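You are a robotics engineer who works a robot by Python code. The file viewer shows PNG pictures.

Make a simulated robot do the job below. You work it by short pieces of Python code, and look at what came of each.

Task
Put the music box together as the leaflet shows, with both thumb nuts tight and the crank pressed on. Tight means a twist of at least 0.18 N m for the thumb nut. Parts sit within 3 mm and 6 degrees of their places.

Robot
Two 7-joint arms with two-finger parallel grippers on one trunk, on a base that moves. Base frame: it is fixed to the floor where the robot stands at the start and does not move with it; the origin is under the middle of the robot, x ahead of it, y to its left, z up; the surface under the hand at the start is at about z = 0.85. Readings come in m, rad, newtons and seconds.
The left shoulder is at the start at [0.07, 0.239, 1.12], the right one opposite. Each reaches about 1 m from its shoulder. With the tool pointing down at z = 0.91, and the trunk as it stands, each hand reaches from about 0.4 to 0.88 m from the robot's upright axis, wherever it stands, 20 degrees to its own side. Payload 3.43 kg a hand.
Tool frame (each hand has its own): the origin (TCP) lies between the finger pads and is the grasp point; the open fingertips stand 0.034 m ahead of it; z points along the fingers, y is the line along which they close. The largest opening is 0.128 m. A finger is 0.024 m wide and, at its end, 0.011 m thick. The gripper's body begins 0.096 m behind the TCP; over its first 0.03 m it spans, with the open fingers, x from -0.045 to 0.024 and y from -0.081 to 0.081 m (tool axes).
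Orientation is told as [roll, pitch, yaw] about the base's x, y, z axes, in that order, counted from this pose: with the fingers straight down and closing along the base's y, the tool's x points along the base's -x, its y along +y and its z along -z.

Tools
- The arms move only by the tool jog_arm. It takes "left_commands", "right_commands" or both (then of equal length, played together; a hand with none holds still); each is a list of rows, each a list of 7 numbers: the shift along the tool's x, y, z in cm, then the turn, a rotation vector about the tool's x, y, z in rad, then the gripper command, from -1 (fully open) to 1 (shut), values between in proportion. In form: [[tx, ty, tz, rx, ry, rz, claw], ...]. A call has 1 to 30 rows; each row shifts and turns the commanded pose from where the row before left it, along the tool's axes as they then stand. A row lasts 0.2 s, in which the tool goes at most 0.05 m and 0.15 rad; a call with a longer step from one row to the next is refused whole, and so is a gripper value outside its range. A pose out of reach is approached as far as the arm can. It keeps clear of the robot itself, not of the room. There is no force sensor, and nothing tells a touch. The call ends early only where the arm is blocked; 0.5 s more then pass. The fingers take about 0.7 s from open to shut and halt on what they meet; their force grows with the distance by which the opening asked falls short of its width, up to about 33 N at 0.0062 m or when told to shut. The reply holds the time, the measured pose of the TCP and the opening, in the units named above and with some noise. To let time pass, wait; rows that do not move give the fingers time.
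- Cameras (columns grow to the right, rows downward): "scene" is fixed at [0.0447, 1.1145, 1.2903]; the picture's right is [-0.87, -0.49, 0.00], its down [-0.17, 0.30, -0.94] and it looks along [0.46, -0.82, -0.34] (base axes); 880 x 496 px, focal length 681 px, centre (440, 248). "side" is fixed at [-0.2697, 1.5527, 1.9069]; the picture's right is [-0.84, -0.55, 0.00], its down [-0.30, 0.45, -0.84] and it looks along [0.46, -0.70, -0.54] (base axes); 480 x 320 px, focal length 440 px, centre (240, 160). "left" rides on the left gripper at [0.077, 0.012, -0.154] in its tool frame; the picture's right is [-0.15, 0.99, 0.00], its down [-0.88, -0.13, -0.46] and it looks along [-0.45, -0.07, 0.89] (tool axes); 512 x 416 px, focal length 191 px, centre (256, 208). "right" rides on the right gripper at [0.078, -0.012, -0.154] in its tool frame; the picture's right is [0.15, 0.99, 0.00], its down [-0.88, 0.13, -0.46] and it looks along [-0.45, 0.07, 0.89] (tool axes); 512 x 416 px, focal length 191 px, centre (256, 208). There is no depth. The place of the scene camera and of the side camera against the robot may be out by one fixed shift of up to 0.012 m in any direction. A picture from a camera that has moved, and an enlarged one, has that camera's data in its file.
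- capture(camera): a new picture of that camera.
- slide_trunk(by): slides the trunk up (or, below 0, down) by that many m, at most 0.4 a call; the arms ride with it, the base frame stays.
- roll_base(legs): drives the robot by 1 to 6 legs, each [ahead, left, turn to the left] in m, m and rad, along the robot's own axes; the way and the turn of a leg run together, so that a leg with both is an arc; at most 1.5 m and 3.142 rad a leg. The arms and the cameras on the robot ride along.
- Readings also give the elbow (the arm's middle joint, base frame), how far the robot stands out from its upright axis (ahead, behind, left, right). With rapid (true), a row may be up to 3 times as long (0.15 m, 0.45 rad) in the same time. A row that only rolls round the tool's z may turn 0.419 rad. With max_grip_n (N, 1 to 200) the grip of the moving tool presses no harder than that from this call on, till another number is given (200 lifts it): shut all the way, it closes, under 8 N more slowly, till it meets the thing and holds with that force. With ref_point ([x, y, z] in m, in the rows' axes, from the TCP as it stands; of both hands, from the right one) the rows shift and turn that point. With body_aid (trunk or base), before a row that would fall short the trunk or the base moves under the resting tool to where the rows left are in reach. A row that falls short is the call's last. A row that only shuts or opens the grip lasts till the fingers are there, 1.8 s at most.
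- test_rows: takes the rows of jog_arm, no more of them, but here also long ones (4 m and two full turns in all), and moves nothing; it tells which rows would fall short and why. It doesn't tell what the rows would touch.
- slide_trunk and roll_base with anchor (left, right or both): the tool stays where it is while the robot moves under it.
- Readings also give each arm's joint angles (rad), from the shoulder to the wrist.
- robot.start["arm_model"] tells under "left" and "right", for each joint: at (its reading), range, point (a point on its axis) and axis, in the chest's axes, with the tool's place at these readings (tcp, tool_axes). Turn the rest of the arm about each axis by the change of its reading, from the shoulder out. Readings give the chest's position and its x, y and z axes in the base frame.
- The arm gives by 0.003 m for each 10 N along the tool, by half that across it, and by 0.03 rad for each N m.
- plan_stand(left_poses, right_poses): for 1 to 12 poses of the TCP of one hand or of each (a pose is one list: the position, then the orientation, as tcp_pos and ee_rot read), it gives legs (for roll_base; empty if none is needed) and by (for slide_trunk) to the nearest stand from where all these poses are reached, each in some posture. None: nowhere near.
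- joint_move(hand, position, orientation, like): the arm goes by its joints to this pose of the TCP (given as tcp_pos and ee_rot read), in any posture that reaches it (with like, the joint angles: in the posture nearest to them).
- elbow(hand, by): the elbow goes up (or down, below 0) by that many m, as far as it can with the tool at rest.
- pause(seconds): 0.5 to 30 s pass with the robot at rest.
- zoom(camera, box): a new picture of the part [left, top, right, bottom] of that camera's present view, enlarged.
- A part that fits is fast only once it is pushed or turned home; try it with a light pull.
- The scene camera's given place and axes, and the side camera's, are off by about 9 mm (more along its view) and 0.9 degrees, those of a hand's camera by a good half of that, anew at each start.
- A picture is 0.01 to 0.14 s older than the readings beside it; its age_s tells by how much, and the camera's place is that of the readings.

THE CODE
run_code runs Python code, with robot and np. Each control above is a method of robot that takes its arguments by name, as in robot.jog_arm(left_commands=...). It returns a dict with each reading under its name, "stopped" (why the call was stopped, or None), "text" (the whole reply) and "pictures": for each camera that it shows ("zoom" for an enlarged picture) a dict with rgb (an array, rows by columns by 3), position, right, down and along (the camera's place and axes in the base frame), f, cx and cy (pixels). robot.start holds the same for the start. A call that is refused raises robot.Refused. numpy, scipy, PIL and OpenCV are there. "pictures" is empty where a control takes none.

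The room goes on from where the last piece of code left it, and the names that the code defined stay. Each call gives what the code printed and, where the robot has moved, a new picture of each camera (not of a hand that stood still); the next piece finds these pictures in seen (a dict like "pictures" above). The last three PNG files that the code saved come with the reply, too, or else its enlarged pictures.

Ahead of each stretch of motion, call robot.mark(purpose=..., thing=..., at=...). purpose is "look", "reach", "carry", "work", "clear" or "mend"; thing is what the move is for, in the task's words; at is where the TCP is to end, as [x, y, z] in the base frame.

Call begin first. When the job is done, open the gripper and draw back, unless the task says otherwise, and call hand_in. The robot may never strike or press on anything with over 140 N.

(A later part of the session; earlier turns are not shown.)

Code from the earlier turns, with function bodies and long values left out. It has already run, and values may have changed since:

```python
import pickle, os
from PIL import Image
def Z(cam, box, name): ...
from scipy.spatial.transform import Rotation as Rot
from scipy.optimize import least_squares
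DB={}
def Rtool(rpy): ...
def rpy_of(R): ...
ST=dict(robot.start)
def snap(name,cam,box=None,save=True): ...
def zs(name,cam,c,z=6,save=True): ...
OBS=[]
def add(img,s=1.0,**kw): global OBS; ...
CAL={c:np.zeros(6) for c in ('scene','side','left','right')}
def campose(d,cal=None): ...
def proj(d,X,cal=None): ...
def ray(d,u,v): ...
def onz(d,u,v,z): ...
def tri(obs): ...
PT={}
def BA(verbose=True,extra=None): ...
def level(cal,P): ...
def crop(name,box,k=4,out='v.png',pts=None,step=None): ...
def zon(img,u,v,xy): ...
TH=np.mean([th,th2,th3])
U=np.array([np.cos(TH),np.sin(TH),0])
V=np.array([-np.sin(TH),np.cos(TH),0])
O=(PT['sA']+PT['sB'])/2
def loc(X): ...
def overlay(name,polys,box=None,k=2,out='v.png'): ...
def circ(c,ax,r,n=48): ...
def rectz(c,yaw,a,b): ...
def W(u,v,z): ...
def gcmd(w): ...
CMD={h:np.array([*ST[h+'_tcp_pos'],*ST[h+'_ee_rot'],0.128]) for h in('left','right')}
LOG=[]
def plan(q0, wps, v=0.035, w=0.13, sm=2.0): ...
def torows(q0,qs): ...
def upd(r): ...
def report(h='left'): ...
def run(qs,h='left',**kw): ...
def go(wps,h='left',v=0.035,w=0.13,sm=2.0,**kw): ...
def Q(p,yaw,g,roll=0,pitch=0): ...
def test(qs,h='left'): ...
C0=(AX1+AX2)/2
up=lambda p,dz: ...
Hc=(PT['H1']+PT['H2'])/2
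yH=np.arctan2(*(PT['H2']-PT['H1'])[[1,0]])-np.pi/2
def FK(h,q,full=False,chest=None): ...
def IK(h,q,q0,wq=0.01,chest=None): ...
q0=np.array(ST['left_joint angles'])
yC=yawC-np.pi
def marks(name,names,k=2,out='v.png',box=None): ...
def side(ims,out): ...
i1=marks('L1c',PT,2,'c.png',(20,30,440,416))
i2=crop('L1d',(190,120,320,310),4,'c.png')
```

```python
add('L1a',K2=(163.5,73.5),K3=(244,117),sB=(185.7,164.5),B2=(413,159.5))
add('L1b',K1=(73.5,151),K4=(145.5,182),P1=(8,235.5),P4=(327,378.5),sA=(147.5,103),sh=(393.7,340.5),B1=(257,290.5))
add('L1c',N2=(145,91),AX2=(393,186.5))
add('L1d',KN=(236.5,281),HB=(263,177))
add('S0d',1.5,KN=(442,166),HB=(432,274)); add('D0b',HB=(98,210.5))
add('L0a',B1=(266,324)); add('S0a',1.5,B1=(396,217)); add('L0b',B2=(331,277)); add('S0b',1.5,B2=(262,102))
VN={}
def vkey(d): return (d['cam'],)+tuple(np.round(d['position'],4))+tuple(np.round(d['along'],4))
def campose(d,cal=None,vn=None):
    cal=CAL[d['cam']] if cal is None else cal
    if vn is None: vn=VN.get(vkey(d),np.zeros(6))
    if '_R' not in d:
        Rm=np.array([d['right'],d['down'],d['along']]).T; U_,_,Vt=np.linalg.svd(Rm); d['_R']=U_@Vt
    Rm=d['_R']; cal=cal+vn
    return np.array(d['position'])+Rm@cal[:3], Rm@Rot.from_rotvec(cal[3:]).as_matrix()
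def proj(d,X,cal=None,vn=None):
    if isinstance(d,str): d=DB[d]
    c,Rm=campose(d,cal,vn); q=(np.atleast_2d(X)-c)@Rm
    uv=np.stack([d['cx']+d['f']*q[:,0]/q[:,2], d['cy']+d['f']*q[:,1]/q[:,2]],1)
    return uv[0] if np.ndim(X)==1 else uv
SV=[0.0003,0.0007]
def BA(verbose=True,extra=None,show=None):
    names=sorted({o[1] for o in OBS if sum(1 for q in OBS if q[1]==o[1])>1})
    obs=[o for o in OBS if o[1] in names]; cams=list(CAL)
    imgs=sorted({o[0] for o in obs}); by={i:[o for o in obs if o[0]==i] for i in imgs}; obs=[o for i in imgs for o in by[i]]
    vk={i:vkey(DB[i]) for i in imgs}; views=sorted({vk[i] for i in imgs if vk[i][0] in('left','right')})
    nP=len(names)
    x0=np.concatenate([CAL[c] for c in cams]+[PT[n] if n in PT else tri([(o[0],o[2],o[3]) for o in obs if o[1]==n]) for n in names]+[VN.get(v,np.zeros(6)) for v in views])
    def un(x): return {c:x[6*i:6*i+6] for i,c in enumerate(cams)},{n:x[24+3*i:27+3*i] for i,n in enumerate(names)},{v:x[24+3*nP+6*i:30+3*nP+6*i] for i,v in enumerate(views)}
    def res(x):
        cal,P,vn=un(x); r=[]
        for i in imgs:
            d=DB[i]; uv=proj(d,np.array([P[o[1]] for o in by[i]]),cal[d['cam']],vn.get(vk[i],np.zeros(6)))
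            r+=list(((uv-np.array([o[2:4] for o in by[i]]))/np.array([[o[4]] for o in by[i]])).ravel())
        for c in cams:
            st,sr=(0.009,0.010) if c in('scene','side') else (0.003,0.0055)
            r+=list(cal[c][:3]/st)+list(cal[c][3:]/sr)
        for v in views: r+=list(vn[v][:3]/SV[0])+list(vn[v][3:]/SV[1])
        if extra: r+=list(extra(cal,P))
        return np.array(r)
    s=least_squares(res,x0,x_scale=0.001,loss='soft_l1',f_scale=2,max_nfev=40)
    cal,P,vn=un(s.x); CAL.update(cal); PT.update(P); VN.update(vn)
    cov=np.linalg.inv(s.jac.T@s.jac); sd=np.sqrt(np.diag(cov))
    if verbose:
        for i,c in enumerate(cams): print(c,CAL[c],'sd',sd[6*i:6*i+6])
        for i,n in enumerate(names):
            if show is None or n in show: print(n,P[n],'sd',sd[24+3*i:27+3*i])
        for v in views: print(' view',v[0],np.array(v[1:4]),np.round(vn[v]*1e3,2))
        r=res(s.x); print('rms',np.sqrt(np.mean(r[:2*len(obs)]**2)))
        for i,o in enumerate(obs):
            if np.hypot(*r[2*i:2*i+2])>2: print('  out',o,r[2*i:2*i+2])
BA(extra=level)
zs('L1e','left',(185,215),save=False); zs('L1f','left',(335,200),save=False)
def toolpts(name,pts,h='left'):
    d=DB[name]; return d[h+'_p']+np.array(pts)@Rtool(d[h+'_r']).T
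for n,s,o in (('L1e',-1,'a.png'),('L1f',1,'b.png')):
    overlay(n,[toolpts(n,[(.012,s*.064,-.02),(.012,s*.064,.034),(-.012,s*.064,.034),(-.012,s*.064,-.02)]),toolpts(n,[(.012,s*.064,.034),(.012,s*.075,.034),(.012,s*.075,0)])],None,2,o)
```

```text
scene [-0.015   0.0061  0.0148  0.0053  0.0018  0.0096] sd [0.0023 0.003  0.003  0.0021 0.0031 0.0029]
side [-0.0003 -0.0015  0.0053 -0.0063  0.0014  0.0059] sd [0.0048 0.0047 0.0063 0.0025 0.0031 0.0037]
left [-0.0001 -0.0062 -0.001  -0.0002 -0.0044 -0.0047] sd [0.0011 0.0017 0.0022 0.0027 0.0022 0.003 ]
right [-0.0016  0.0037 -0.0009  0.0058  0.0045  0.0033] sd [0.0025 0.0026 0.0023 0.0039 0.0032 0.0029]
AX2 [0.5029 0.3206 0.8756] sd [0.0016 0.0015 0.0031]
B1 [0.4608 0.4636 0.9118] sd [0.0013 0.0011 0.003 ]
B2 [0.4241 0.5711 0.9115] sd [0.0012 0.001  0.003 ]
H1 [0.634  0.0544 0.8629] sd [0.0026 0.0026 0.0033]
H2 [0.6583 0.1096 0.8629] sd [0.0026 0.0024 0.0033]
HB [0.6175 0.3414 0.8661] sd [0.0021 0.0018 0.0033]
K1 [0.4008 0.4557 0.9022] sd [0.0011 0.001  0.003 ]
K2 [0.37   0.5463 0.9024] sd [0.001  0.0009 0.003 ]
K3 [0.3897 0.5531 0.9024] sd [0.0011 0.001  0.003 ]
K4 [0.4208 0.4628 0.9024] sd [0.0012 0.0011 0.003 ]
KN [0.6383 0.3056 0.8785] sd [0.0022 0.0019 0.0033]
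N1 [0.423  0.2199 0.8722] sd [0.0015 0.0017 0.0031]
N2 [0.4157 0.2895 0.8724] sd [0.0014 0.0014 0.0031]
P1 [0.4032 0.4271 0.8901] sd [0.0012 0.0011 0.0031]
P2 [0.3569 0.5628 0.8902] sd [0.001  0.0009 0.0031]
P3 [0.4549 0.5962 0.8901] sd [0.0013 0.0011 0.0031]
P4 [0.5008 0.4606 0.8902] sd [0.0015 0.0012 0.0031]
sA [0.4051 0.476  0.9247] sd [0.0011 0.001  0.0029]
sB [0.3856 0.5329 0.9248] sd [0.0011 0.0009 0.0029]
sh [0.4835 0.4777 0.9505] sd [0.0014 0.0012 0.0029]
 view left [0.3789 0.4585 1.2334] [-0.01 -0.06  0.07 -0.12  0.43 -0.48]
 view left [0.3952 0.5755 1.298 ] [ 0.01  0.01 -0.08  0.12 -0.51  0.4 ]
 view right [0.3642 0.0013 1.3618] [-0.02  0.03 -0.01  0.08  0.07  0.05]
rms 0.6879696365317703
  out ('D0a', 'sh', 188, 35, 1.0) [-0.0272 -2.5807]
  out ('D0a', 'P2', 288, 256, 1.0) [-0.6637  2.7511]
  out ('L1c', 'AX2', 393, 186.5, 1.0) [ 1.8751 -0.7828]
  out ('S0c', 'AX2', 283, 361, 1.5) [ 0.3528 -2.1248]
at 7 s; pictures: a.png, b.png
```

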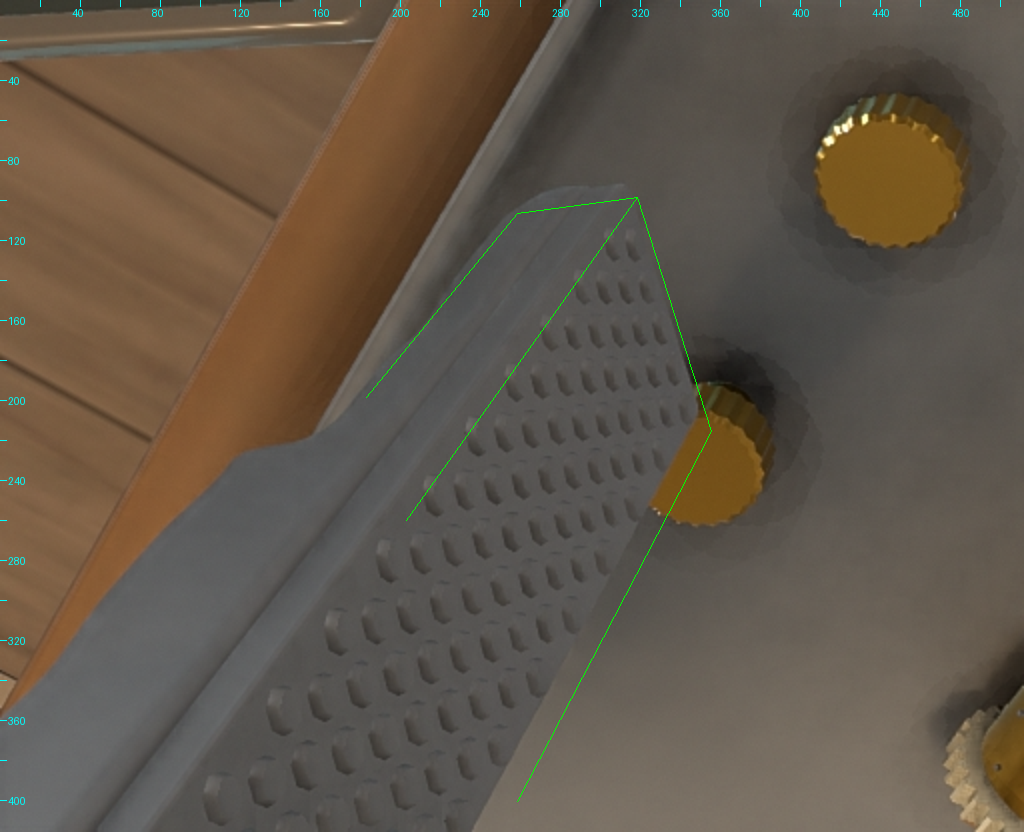

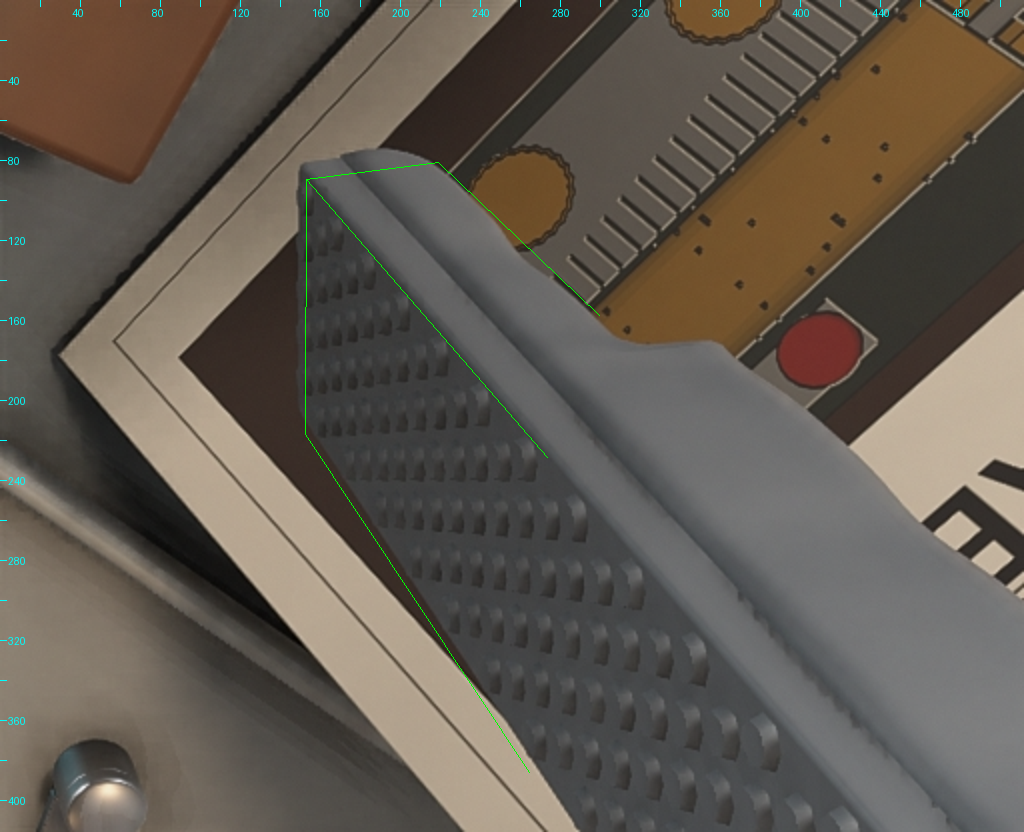

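```python
for n in ('L0a','L1a'):
    d=DB[n]; Rt=Rtool(d['left_r']); print(Rt.T@(d['position']-d['left_p']), Rt.T@d['right'],Rt.T@d['along'])
FING=[('L1e',(.012,-.064,.034),(313,92)),('L1e',(-.012,-.064,.034),(349,206)),('L1f',(.012,.064,.034),(150,81)),('L1f',(-.012,.064,.034),(149,210))]
def extra(cal,P):
    r=level(cal,P)
    for grp in (['B1','B2'],): g=[P[n][2] for n in grp]; r+=[(z-np.mean(g))/0.0002 for z in g]
    for n,p,uv in FING: r+=list((proj(DB[n],toolpts(n,[p])[0],cal['left'],np.zeros(6))-uv)/3.0)
    return r
BA(extra=extra); print(np.array(extra(CAL,PT)[-8:])*3)
def frame():
    global TH,U,V,O
    a=[np.arctan2(*(PT[q]-PT[p])[[1,0]])-np.pi/2 for p,q in(('sA','sB'),('P1','P2'),('B1','B2'),('K1','K2'),('K4','K3'))]
    TH=np.mean(a); U=np.array([np.cos(TH),np.sin(TH),0]); V=np.array([-np.sin(TH),np.cos(TH),0]); O=(PT['sA']+PT['sB'])/2
    print('TH',np.degrees(a),'O',O,'B1',loc(PT['B1']),'B2',loc(PT['B2']),'sh',loc(PT['sh']))
frame()
AX2=PT['AX2']; AX1=onz('R0b',88.5,309,AX2[2]); C0=(AX1+AX2)/2; ax=(AX2-AX1)/np.linalg.norm(AX2-AX1); yC=np.arctan2(ax[1],ax[0])-np.pi; print(C0,np.degrees(yC),np.linalg.norm(AX2-AX1))
qs=plan(CMD['left'],[Q(up(C0,.12),yC,.07),Q(up(C0,.06),yC,.055)]); print(len(qs))
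r=test(list(qs)+[Q(up(C0,.022),yC,.06),Q(up(C0,.12),yC,.06),Q(W(.049,-.0033,1.0),TH-np.pi/2,.06),Q(W(.049,-.0033,.936),TH-np.pi/2,.06),Q(W(.049,-.0033,1.0),TH-np.pi/2,.06),Q(up(Hc,.1),yH,.12),Q(up(Hc,.025),yH,.12),Q(up(Hc,.1),yH,.12),Q(W(0,0,1.0),TH-np.pi,.1),Q(W(0,0,.94),TH-np.pi,.1)])
```

```text
[ 0.0766  0.0124 -0.1535] [-0.147   0.9892  0.0002] [-0.4503 -0.067   0.8904]
[ 0.0773  0.0114 -0.1533] [-0.1469  0.9892 -0.0006] [-0.4501 -0.0663  0.8905]
scene [-0.0158  0.0064  0.013   0.0052  0.0011  0.0087] sd [0.0018 0.0021 0.0026 0.0019 0.0022 0.0027]
side [-0.0011 -0.0012  0.0016 -0.0062  0.001   0.0048] sd [0.0043 0.0043 0.0058 0.0024 0.0025 0.0034]
left [ 0.0008 -0.0047 -0.0006  0.001  -0.0044 -0.006 ] sd [0.0005 0.0006 0.0008 0.0024 0.002  0.0021]
right [-0.0037  0.0052 -0.0009  0.0058  0.0047  0.0026] sd [0.0022 0.0024 0.0018 0.0039 0.0029 0.0023]
AX2 [0.5048 0.32   0.8742] sd [0.0009 0.001  0.0018]
B1 [0.4625 0.4634 0.9105] sd [0.0007 0.0006 0.0016]
B2 [0.4255 0.5714 0.9104] sd [0.0007 0.0005 0.0016]
H1 [0.6367 0.0529 0.8615] sd [0.0016 0.0021 0.002 ]
H2 [0.661  0.1083 0.8615] sd [0.0016 0.0019 0.002 ]
HB [0.6198 0.3411 0.8647] sd [0.0015 0.0012 0.002 ]
K1 [0.4022 0.4555 0.901 ] sd [0.0006 0.0006 0.0017]
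K2 [0.3712 0.5465 0.9012] sd [0.0006 0.0005 0.0017]
K3 [0.391  0.5533 0.9012] sd [0.0006 0.0005 0.0017]
K4 [0.4223 0.4627 0.9012] sd [0.0006 0.0005 0.0017]
KN [0.6406 0.3053 0.8771] sd [0.0016 0.0014 0.002 ]
N1 [0.4247 0.2188 0.871 ] sd [0.0008 0.0013 0.0018]
N2 [0.4174 0.2887 0.8711] sd [0.0007 0.0011 0.0018]
P1 [0.4046 0.4267 0.8889] sd [0.0006 0.0006 0.0017]
P2 [0.3581 0.563  0.889 ] sd [0.0006 0.0005 0.0017]
P3 [0.4564 0.5966 0.8889] sd [0.0008 0.0006 0.0017]
P4 [0.5026 0.4605 0.889 ] sd [0.0009 0.0006 0.0017]
sA [0.4065 0.4759 0.9236] sd [0.0006 0.0005 0.0016]
sB [0.3869 0.5331 0.9237] sd [0.0006 0.0005 0.0016]
sh [0.4853 0.4777 0.9495] sd [0.0008 0.0005 0.0015]
 view left [0.3789 0.4585 1.2334] [ 0.06 -0.17  0.03  0.06  0.57 -0.44]
 view left [0.3952 0.5755 1.298 ] [-0.11  0.04 -0.07  0.06 -0.76  0.35]
 view right [0.3642 0.0013 1.3618] [-0.03  0.04 -0.01  0.08  0.07  0.04]
rms 0.6936446321833288
  out ('D0a', 'sh', 188, 35, 1.0) [-0.0738 -2.717 ]
  out ('D0a', 'P2', 288, 256, 1.0) [-0.651   2.8154]
  out ('L1c', 'AX2', 393, 186.5, 1.0) [ 1.8627 -0.7576]
  out ('S0c', 'AX2', 283, 361, 1.5) [ 0.3378 -2.1186]
[ 0.2919 -1.5578  1.4761  2.2921 -0.8195  0.7899  0.1818  0.0727]
TH [18.8998 18.8711 18.9435 18.8321 19.0469] O [0.3967 0.5045 0.9236] B1 [ 0.049  -0.0602  0.9105] B2 [0.0489 0.054  0.9104] sh [ 0.0751 -0.054   0.9495]
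[0.5119 0.255  0.8742] -83.71073446164483 0.13087880581932898
10
every row is in reach
at 7 s; pictures: scene, side
```

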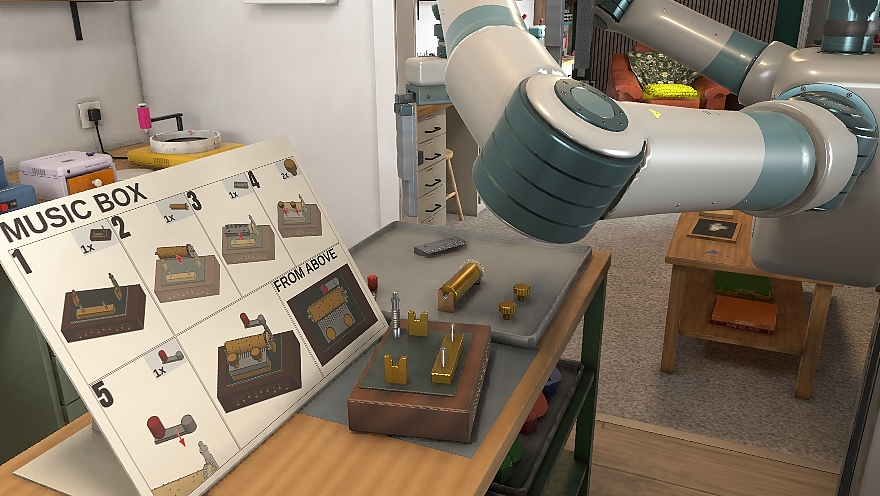

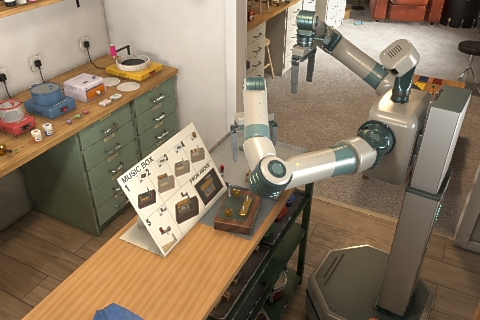

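```python
r=go([Q(up(C0,.11),yC,.06),(Q(up(C0,.05),yC,.052),.03),(Q(up(C0,.023),yC,.052),.018)])
```

```text
left t 9.9 meas [ 0.5124  0.2553  0.8974 -0.003   0.001  -1.461 ] err mm [0.5 0.3 0.2] mrad [-3.  1.  0.] w 0.0521 j [1.508, 0.904, -1.438, 2.119, 1.578, -1.662, -0.248] stop None
at 10 s; pictures: scene, left, side
```

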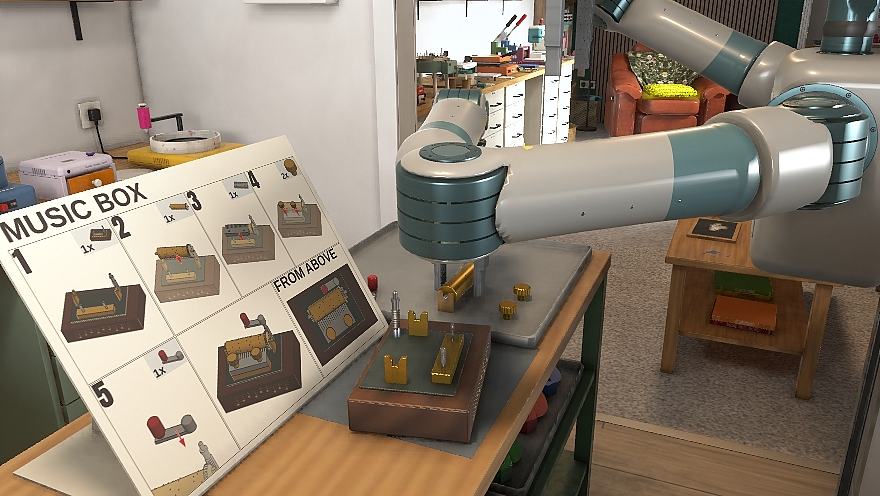

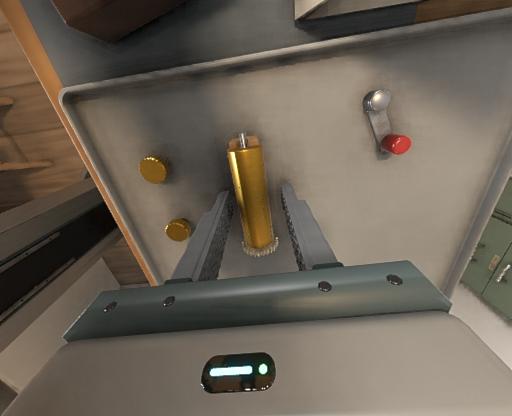

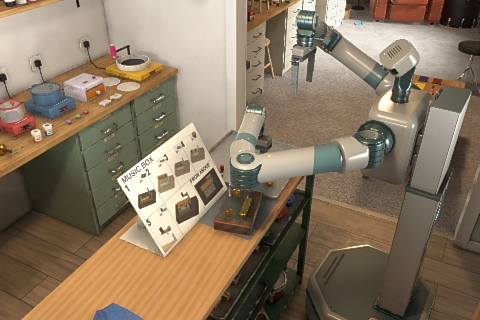

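```python
zs('L2a','left',(252,162),save=False); zs('L2b','left',(255,228),save=False); zs('L2c','left',(160,170),save=False); zs('L2d','left',(178,228),save=False); zs('L2e','left',(387,121),save=False); zs('S2a','scene',(462,285),save=False)
def cylpol(C,ax): return [circ(C+ax*.0654,ax,.0028),circ(C-ax*.0654,ax,.0028),circ(C+ax*.0528,ax,.015),circ(C-ax*.0528,ax,.0198),circ(C-ax*.0478,ax,.0198),circ(C-ax*.0478,ax,.015)]
def fingpol(n,w):
    return [toolpts(n,[(.012,s*w/2,-.02),(.012,s*w/2,.034),(-.012,s*w/2,.034),(-.012,s*w/2,-.02)]) for s in(-1,1)]
i1=overlay('L2a',cylpol(C0,ax)+fingpol('L2a',.052),(60,0,480,416),2); i2=overlay('L2b',cylpol(C0,ax)+fingpol('L2b',.052),(120,120,440,416),2); side([i1,i2],'a.png')
i1=overlay('L2c',[circ(PT['N2'],[0,0,1],.012),[PT['N2']]],(100,100,340,320),2); i2=overlay('L2d',[circ(PT['N1'],[0,0,1],.012),[PT['N1']]],(150,110,370,330),2);i3=overlay('L2e',[[PT['KN']],[PT['HB']]],(90,0,420,416),2); side([i1,i2,i3],'b.png')
overlay('S2a',cylpol(C0,ax)+fingpol('S2a',.052),(220,60,660,440),2,'c.png')
for n in('N1','N2','KN','HB','AX2'): print(n,[np.round(proj(i,PT[n]),1) for i in ('L2a','L2c','L2d','L2e')])
```

```text
N1 [array([-188.4,  630.5]), array([363. , 582.6]), array([255.2, 234.9]), array([-997.6,  876.3])]
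N2 [array([-331.5,  266.9]), array([219.9, 219. ]), array([ 112.1, -128.7]), array([-1140.7,   512.7])]
KN [array([1151. ,  115.7]), array([1702.4,   67.8]), array([1594.6, -279.9]), array([341.8, 361.5])]
HB [array([1019., -160.]), array([1570.4, -207.9]), array([1462.6, -555.6]), array([209.8,  85.8])]
AX2 [array([202.1,  38.9]), array([753.5,  -9. ]), array([ 645.7, -356.7]), array([-607.1,  284.7])]
at 10 s; pictures: v.png, b.png, c.png
```

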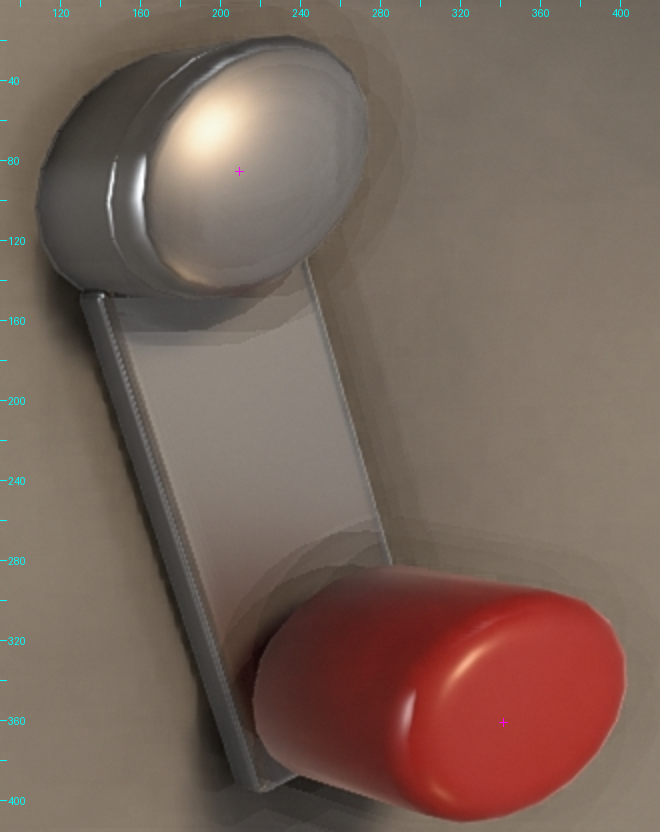

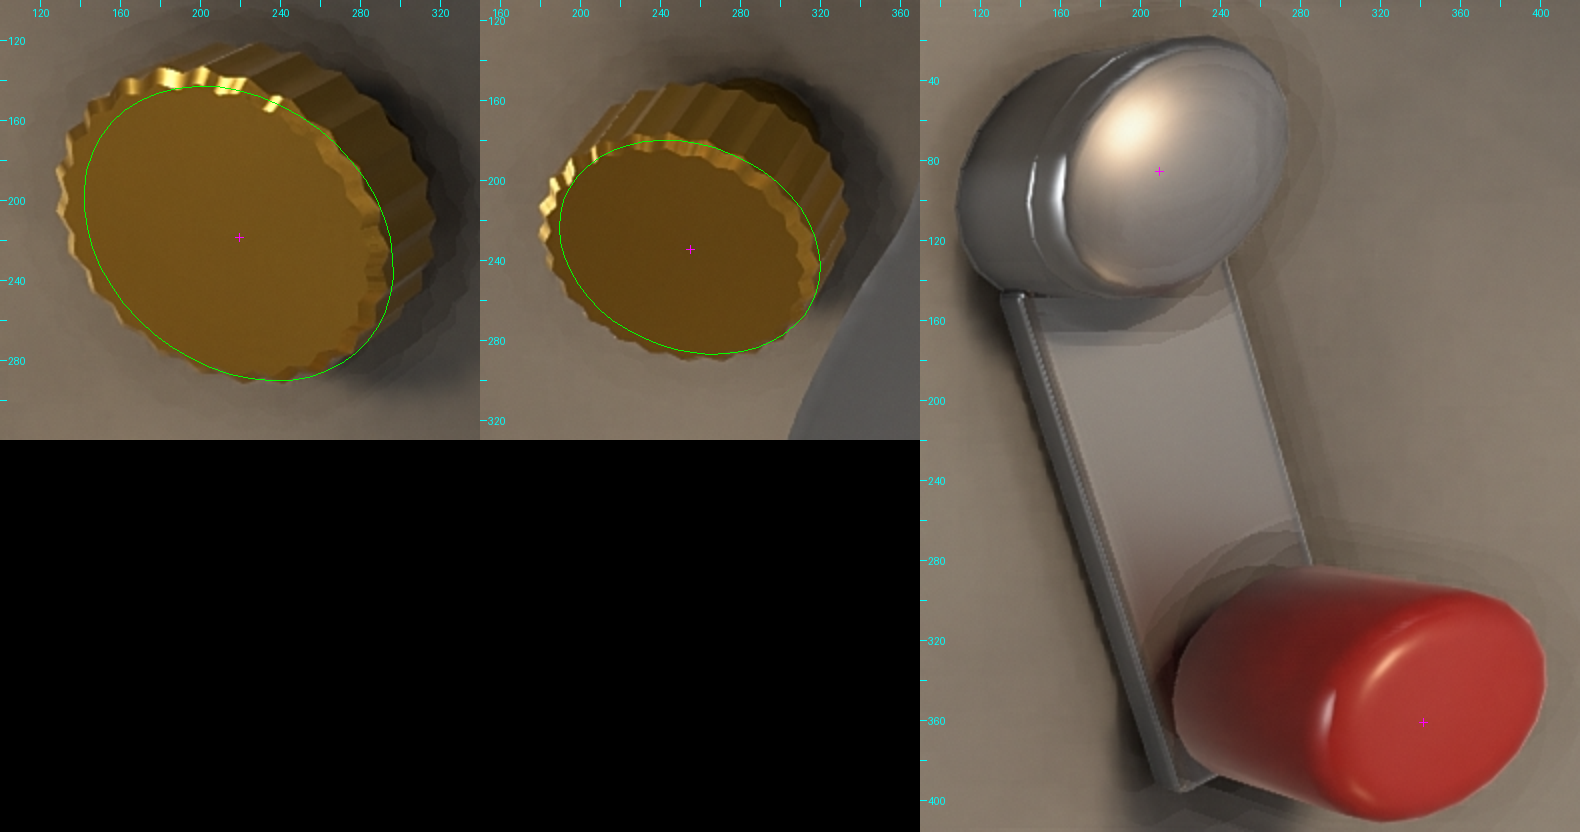

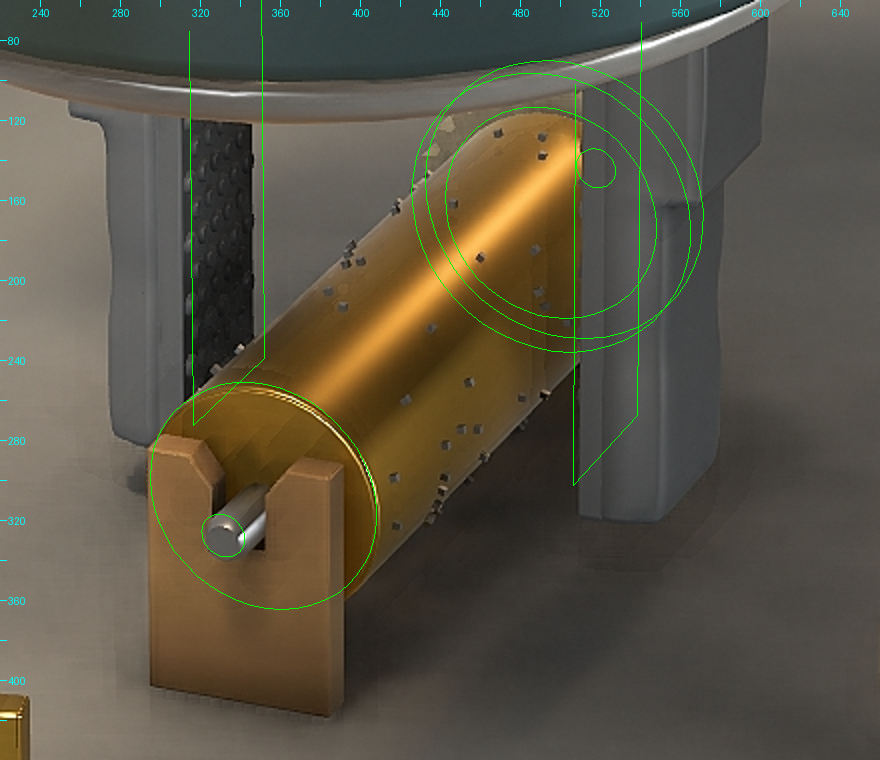

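View /workdir/runs/start0/a.png

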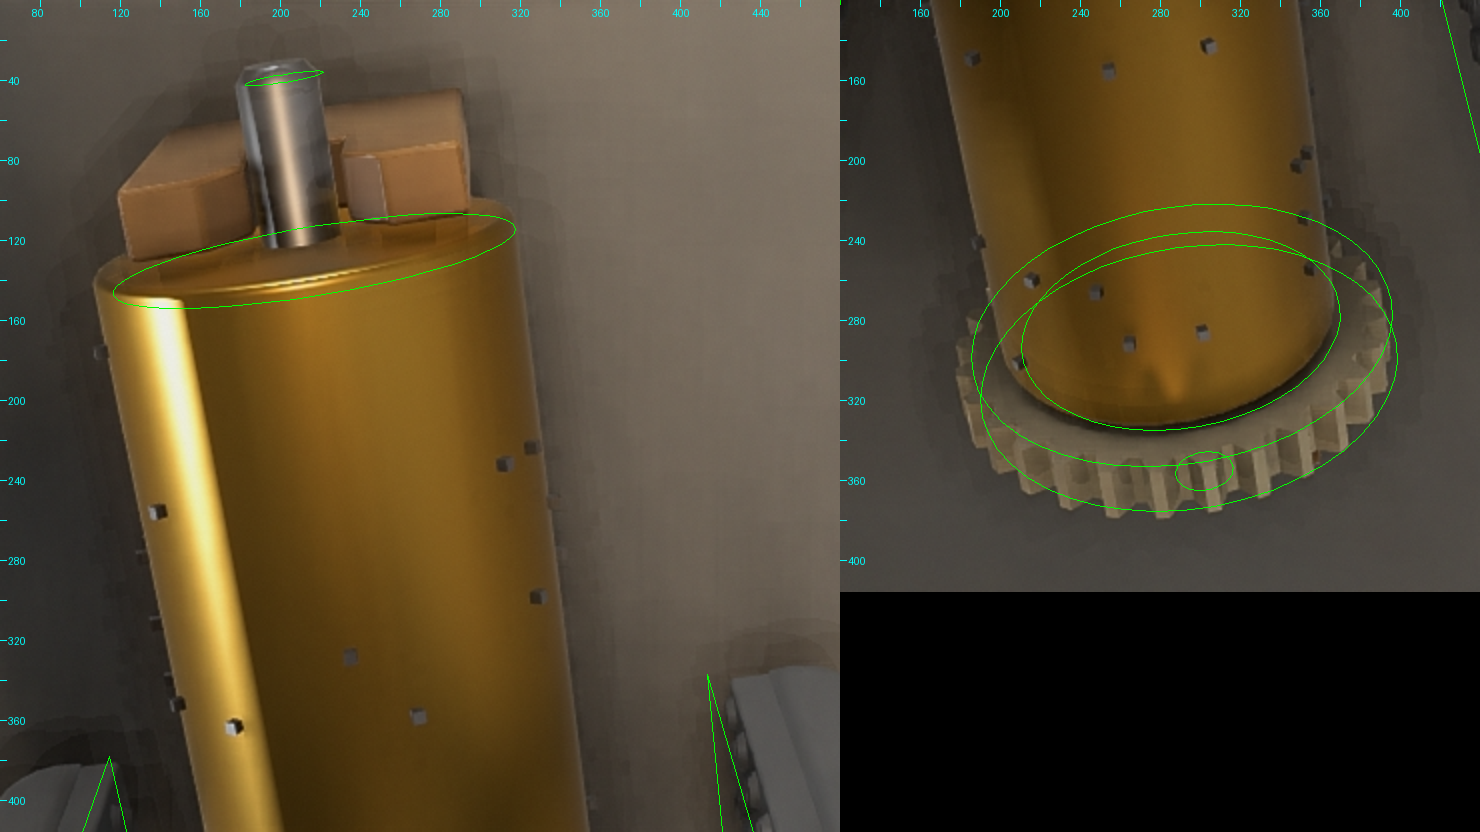

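```python
def mount(names):
    ts=[];rs=[]
    for n in names:
        d=DB[n]; campose(d); Rt=Rtool(d['left_r']); ts.append(Rt.T@(d['position']-d['left_p'])); rs.append(Rt.T@d['_R'])
    print(np.array(ts)); Rm=Rot.from_matrix(rs).mean(); print([np.round((Rm.inv()*Rot.from_matrix(r)).as_rotvec()*1e3,2) for r in rs])
    return np.mean(ts,0),Rm.as_matrix()
MT,MR=mount(['L0a','L1a','L2a'])
def toolpose(name):
    d=DB[name]
    if d['cam']=='left':
        campose(d); Rt=d['_R']@MR.T; return d['position']-Rt@MT,Rt
    return d['left_p'],Rtool(d['left_r'])
def toolpts(name,pts):
    p,Rt=toolpose(name); return p+np.array(pts)@Rt.T
add('L2c',1.5,N2=(210,216)); add('L2d',1.5,N1=(248.5,236)); add('L2e',2,KN=(349,356),HB=(218,82)); add('L2a',2,AX2=(197,33))
PT['fing']=np.array([.012,.001,.034])
FING=[('L1e',1,-1,.128,(313,92)),('L1e',-1,-1,.128,(349,206)),('L1f',1,1,.128,(150,81)),('L1f',-1,1,.128,(149,210)),('L2a',1,1,.0521,(426,340)),('L2a',1,-1,.0521,(115,381)),('S2a',1,-1,.0521,(509,318))]
def extra(cal,P,fg=None):
    fg=PT['fing'] if fg is None else fg
    r=level(cal,P)
    for grp in (['B1','B2'],): g=[P[n][2] for n in grp]; r+=[(z-np.mean(g))/0.0002 for z in g]
    for n,sx,sy,w,uv in FING: r+=list((proj(DB[n],toolpts(n,[(sx*fg[0],sy*(w/2+fg[1]),fg[2])])[0],cal[DB[n]['cam']],np.zeros(6))-uv)/2.5)
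    return r
for pad in (0.0005,0.001,0.0015):
    PT['fing']=np.array([.012,pad,.034]); BA(extra=extra,show=['sA','N1','AX2'],verbose=(pad==0.001)); print(pad,np.array(extra(CAL,PT)[-14:])*2.5,PT['sA'],PT['AX2'])
```

```text
[[ 0.0766  0.0124 -0.1535]
 [ 0.0773  0.0114 -0.1533]
 [ 0.077   0.0123 -0.1529]]
[array([ 0.4 , -1.12, -0.89]), array([ 0.66, -0.45, -0.67]), array([-1.06,  1.57,  1.55])]
0.0005 [-0.7497 -1.5943  0.1971  1.4751 -0.9579  0.9761 -0.1821 -0.7368 -2.7906 -0.4519  5.4196 -0.9521 -0.2066 -2.5891] [0.4057 0.4762 0.9276] [0.5035 0.3218 0.8787]
scene [-0.013   0.0028  0.0158  0.005  -0.0014  0.0094] sd [0.0015 0.0017 0.0019 0.0017 0.0016 0.0025]
side [ 0.0037 -0.0045  0.0082 -0.0067 -0.0015  0.0049] sd [0.0038 0.0041 0.0047 0.0023 0.0021 0.0032]
left [-0.0004 -0.005  -0.0031 -0.0002 -0.002  -0.0068] sd [0.0004 0.0004 0.0005 0.0016 0.0015 0.0018]
right [-0.0002  0.0056 -0.0011  0.0042  0.0069  0.0012] sd [0.0013 0.0023 0.0016 0.0038 0.0028 0.002 ]
AX2 [0.5034 0.3221 0.8794] sd [0.0004 0.0004 0.0007]
N1 [0.4241 0.2214 0.8759] sd [0.0004 0.0005 0.0006]
sA [0.4055 0.4764 0.9283] sd [0.0004 0.0003 0.0007]
 view left [0.3789 0.4585 1.2334] [ 0.26 -0.08  0.   -0.03  1.08 -0.27]
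 view left [0.3952 0.5755 1.298 ] [-0.05  0.01 -0.12  0.09 -0.73  0.29]
 view left [0.5167 0.3331 1.0503] [-0.2   0.17  0.15 -0.21 -0.21 -0.12]
 view right [0.3642 0.0013 1.3618] [-0.    0.04 -0.01  0.06  0.09  0.02]
rms 0.6781650433831299
  out ('D0a', 'sh', 188, 35, 1.0) [ 0.0864 -2.6027]
  out ('D0a', 'P2', 288, 256, 1.0) [-0.6307  2.723 ]
  out ('L1c', 'AX2', 393, 186.5, 1.0) [ 1.9479 -0.9702]
  out ('S0c', 'AX2', 283, 361, 1.5) [ 0.3267 -2.2063]
0.001 [-1.9037 -1.3478 -1.0875  1.1666  0.013   1.01    0.6988 -1.3093 -0.74   -0.584   3.2557 -0.5502  1.4694 -0.5801] [0.4055 0.4764 0.9283] [0.5034 0.3221 0.8794]
0.0015 [-3.0845 -1.0909 -2.3966  0.8801  0.968   1.0498  1.5624 -1.8684  1.2825 -0.7073  1.0906 -0.1426  3.2173  1.2996] [0.4052 0.4767 0.929 ] [0.5032 0.3223 0.88  ]
at 10 s; pictures: none, as the robot has not moved
```

```python
PT['fing']=np.array([.012,.0011,.034]); BA(extra=extra,verbose=False); frame()
def fitcyl(edges,z,r0=.015,C=None,yaw=None):
    def f(x):
        a=np.array([np.cos(x[1]),np.sin(x[1]),0]); n=np.array([-a[1],a[0],0]); c0=np.array([C[0],C[1],z])+n*x[0]; out=[]
        for img,u,v in edges:
            c,r=ray(img,u,v); m=np.cross(r,a); m/=np.linalg.norm(m); out.append(abs((c-c0)@m)-x[2])
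        return np.array(out)*1e3
    s=least_squares(f,[0,yaw,r0]); a=np.array([np.cos(s.x[1]),np.sin(s.x[1]),0]); n=np.array([-a[1],a[0],0])
    return np.array([C[0],C[1],z])+n*s.x[0],a,s.x[2],s.fun
Cc,ax,rc,fr=fitcyl([('L2a',106.5,142),('L2a',162,415),('L2a',316,112),('L2a',354,415),('L2b',166,121),('L2b',199,290),('L2b',349,121),('L2b',365.5,275)],PT['AX2'][2],C=C0,yaw=yC+np.pi)
AX2=PT['AX2']; AX1=onz('R0b',88.5,309,AX2[2]); print(np.linalg.norm(AX2-AX1))
C0=Cc+ax*(((AX1+AX2)/2-Cc)@ax); p,Rt=toolpose('L2a'); print(C0,rc,fr,np.degrees(np.arctan2(ax[1],ax[0])),'tool',p,'in tool',Rt.T@(C0-p),Rt.T@ax)
def cylpol(C,ax): return [circ(C+ax*.065,ax,.0028),circ(C-ax*.065,ax,.0028),circ(C+ax*.0525,ax,.015),circ(C-ax*.0525,ax,.0198),circ(C-ax*.0475,ax,.0198),circ(C-ax*.0475,ax,.015)]
i1=overlay('L2a',cylpol(C0,ax),(60,0,480,416),2); i2=overlay('L2b',cylpol(C0,ax),(120,120,440,416),2); side([i1,i2],'a.png'); os.remove('v.png')
```

```text
TH [19.0131 18.9881 19.054  18.946  19.1583] O [0.3957 0.5048 0.9284] B1 [ 0.0486 -0.0597  0.9154] B2 [0.0486 0.0536 0.9154] sh [ 0.0745 -0.0536  0.9542]
0.12998661928255262
[0.5102 0.2575 0.8795] 0.015320808888188701 [ 0.0211  0.0497 -0.1173  0.0816 -0.1584  0.0877  0.2041 -0.1685] 96.06743105169478 tool [0.5129 0.2552 0.8971] in tool [ 0.0026 -0.0025  0.0176] [ 1.      0.0032 -0.0004]
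at 10 s; pictures: a.png
```

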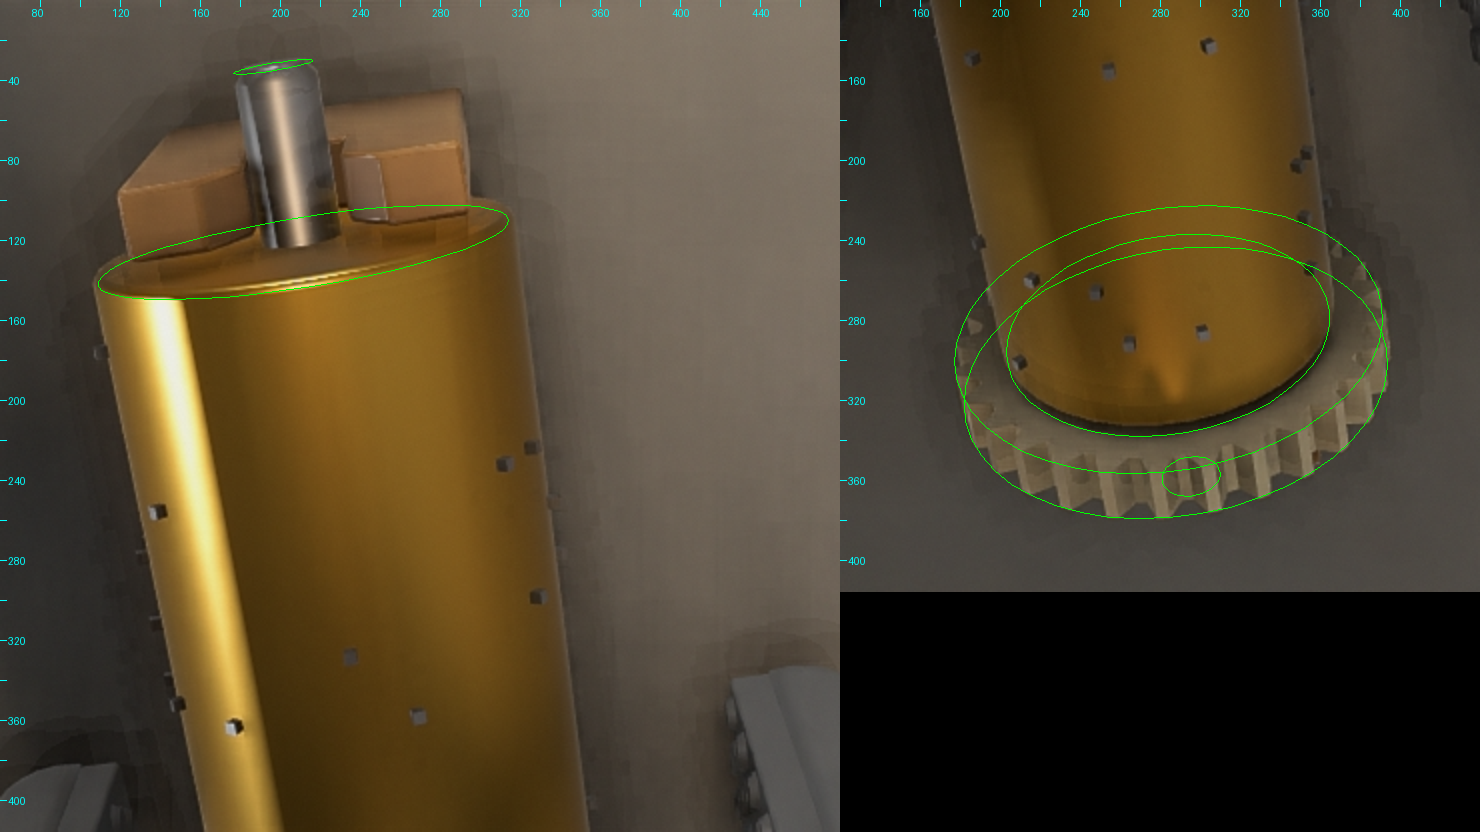

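```python
q=CMD['left'].copy(); q[:2]+=(C0-p)[:2]; q[2]+=0.002; q[5]+=0.003; q[6]=.040
q2=q.copy(); q2[6]=0
r=run([q,q2],max_grip_n=25)
```

```text
left t 11.2 meas [ 0.5091  0.258   0.8995 -0.006  -0.004  -1.461 ] err mm [-0.1  0.7  0.3] mrad [-6. -4. -3.] w 0.032 j [1.51, 0.913, -1.435, 2.126, 1.587, -1.665, -0.251] stop None
at 11 s; pictures: scene, left, side
```

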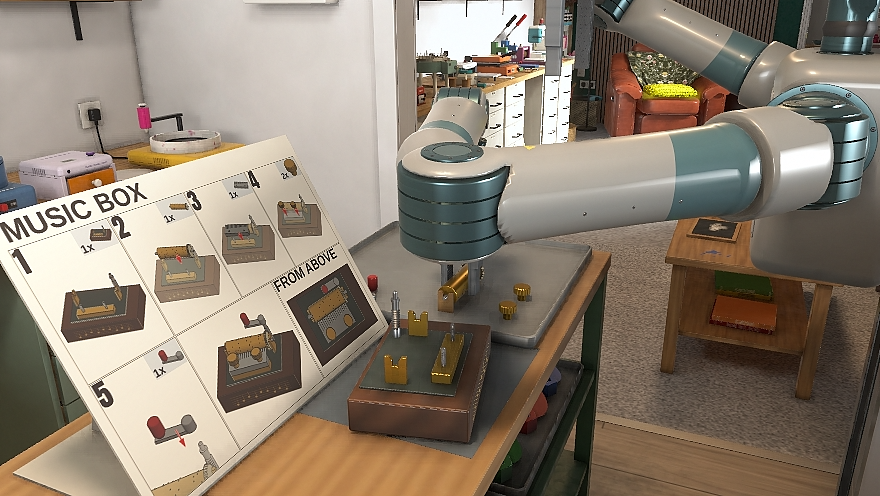

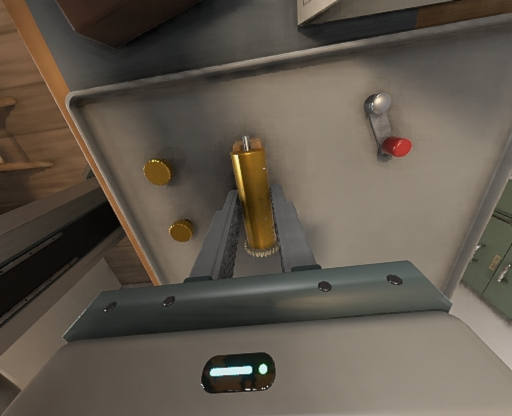

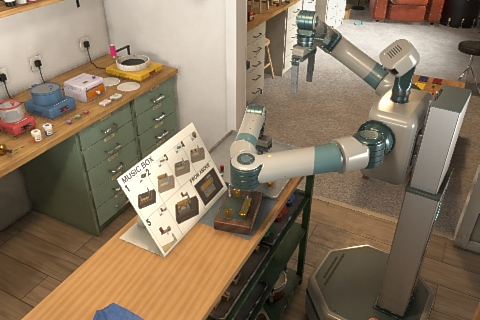

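```python
Bm=(PT['B1']+PT['B2'])/2; yB=TH-np.pi/2
dzc=0.8995-0.8795
tgt=Bm+[0,0,.0028+dzc]; print(tgt)
robot.mark(purpose='carry',thing='cylinder',at=[float(x) for x in tgt])
q=CMD['left'].copy(); q1=q.copy(); q1[2]+=.03
q2=q.copy(); q2[2]=1.0; q2[1]+=.03
hov=tgt+[0,0,.036]-U*.001
r=go([(q1,.015),q2,Q([*(hov[:2]-V[:2]*.02),1.015],yB,0),(Q([*hov[:2],.995],yB,0),.025),(Q(hov,yB,0),.015)])
```

```text
[0.4426 0.5178 0.9382]
left t 14.9 meas [ 0.4403  0.518   0.9739 -0.004   0.001  -1.242 ] err mm [-1.4  0.5 -0.3] mrad [-4.   1.  -3.4] w 0.032 j [1.538, 1.47, -1.286, 2.023, 1.677, -1.799, -0.677] stop None
at 15 s; pictures: scene, left, side
```

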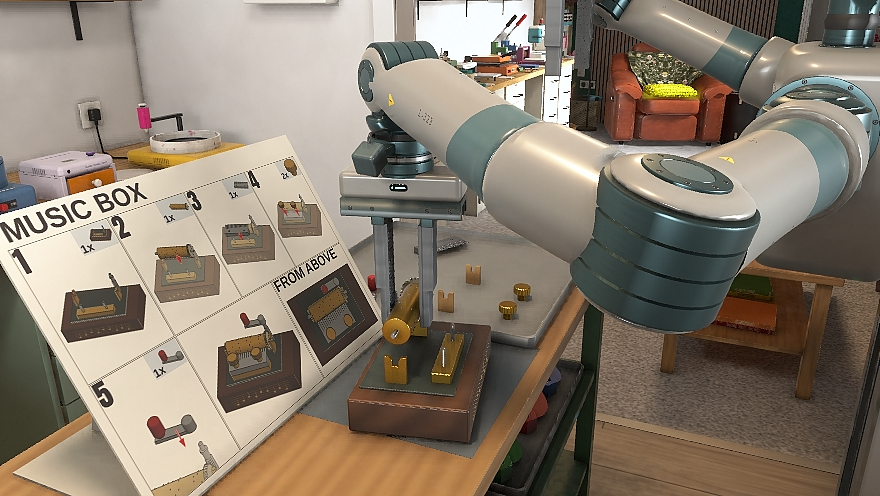

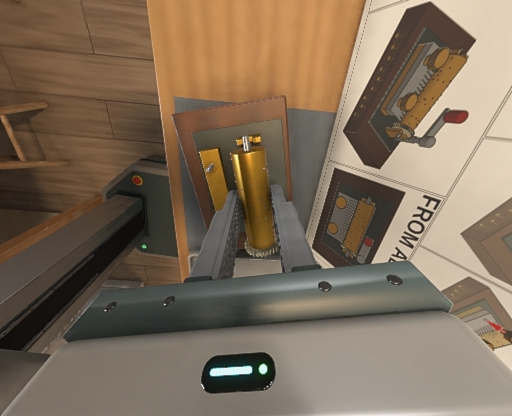

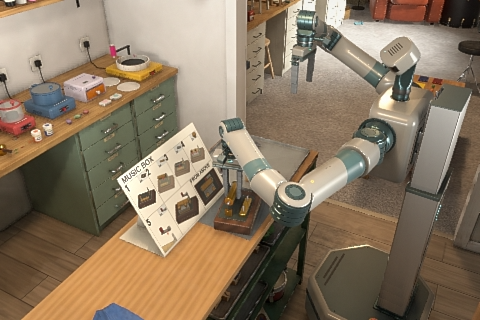

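```python
zs('L3a','left',(237,153),save=False); zs('L3b','left',(258,228),save=False); zs('S3a','scene',(410,325),save=False);zs('S3b','scene',(410,355),save=False)
p,Rt=toolpose('L3a'); print(p,rpy_of(Rt)); Cn=p+Rt@[0,0,dzc]; axn=Rt[:,0]
def bearpol(B):
    return [[B+V*s*.0027+U*u+[0,0,z] for u,z in[(-.0115,-.021),(-.0115,.0105),(-.0063,.0105),(-.0033,.007),(-.0033,0),(.0033,0),(.0033,.007),(.0063,.0105),(.0115,.0105),(.0115,-.021)]] for s in(-1,1)]
pol=cylpol(Cn,axn)+bearpol(PT['B2'])+bearpol(PT['B1'])+[[PT[n]] for n in('sA','sB','K2','K3','sh')]
i1=overlay('L3a',pol,None,2,'a.png'); i2=overlay('L3b',pol,(120,0,440,416),2,'b.png'); overlay('S3b',pol,(240,0,720,440),2,'c.png')
for n in('sB','K2','K3','B2'): print(n,proj('L3a',PT[n]))
```

```text
[0.4417 0.5193 0.9748] [-0.0031  0.0023 -1.2408]
sB [ 80.2348 325.6962]
K2 [ 30.4651 210.0713]
K3 [136.5591 193.4913]
B2 [328.8629 137.8866]
at 15 s; pictures: a.png, b.png, c.png
```

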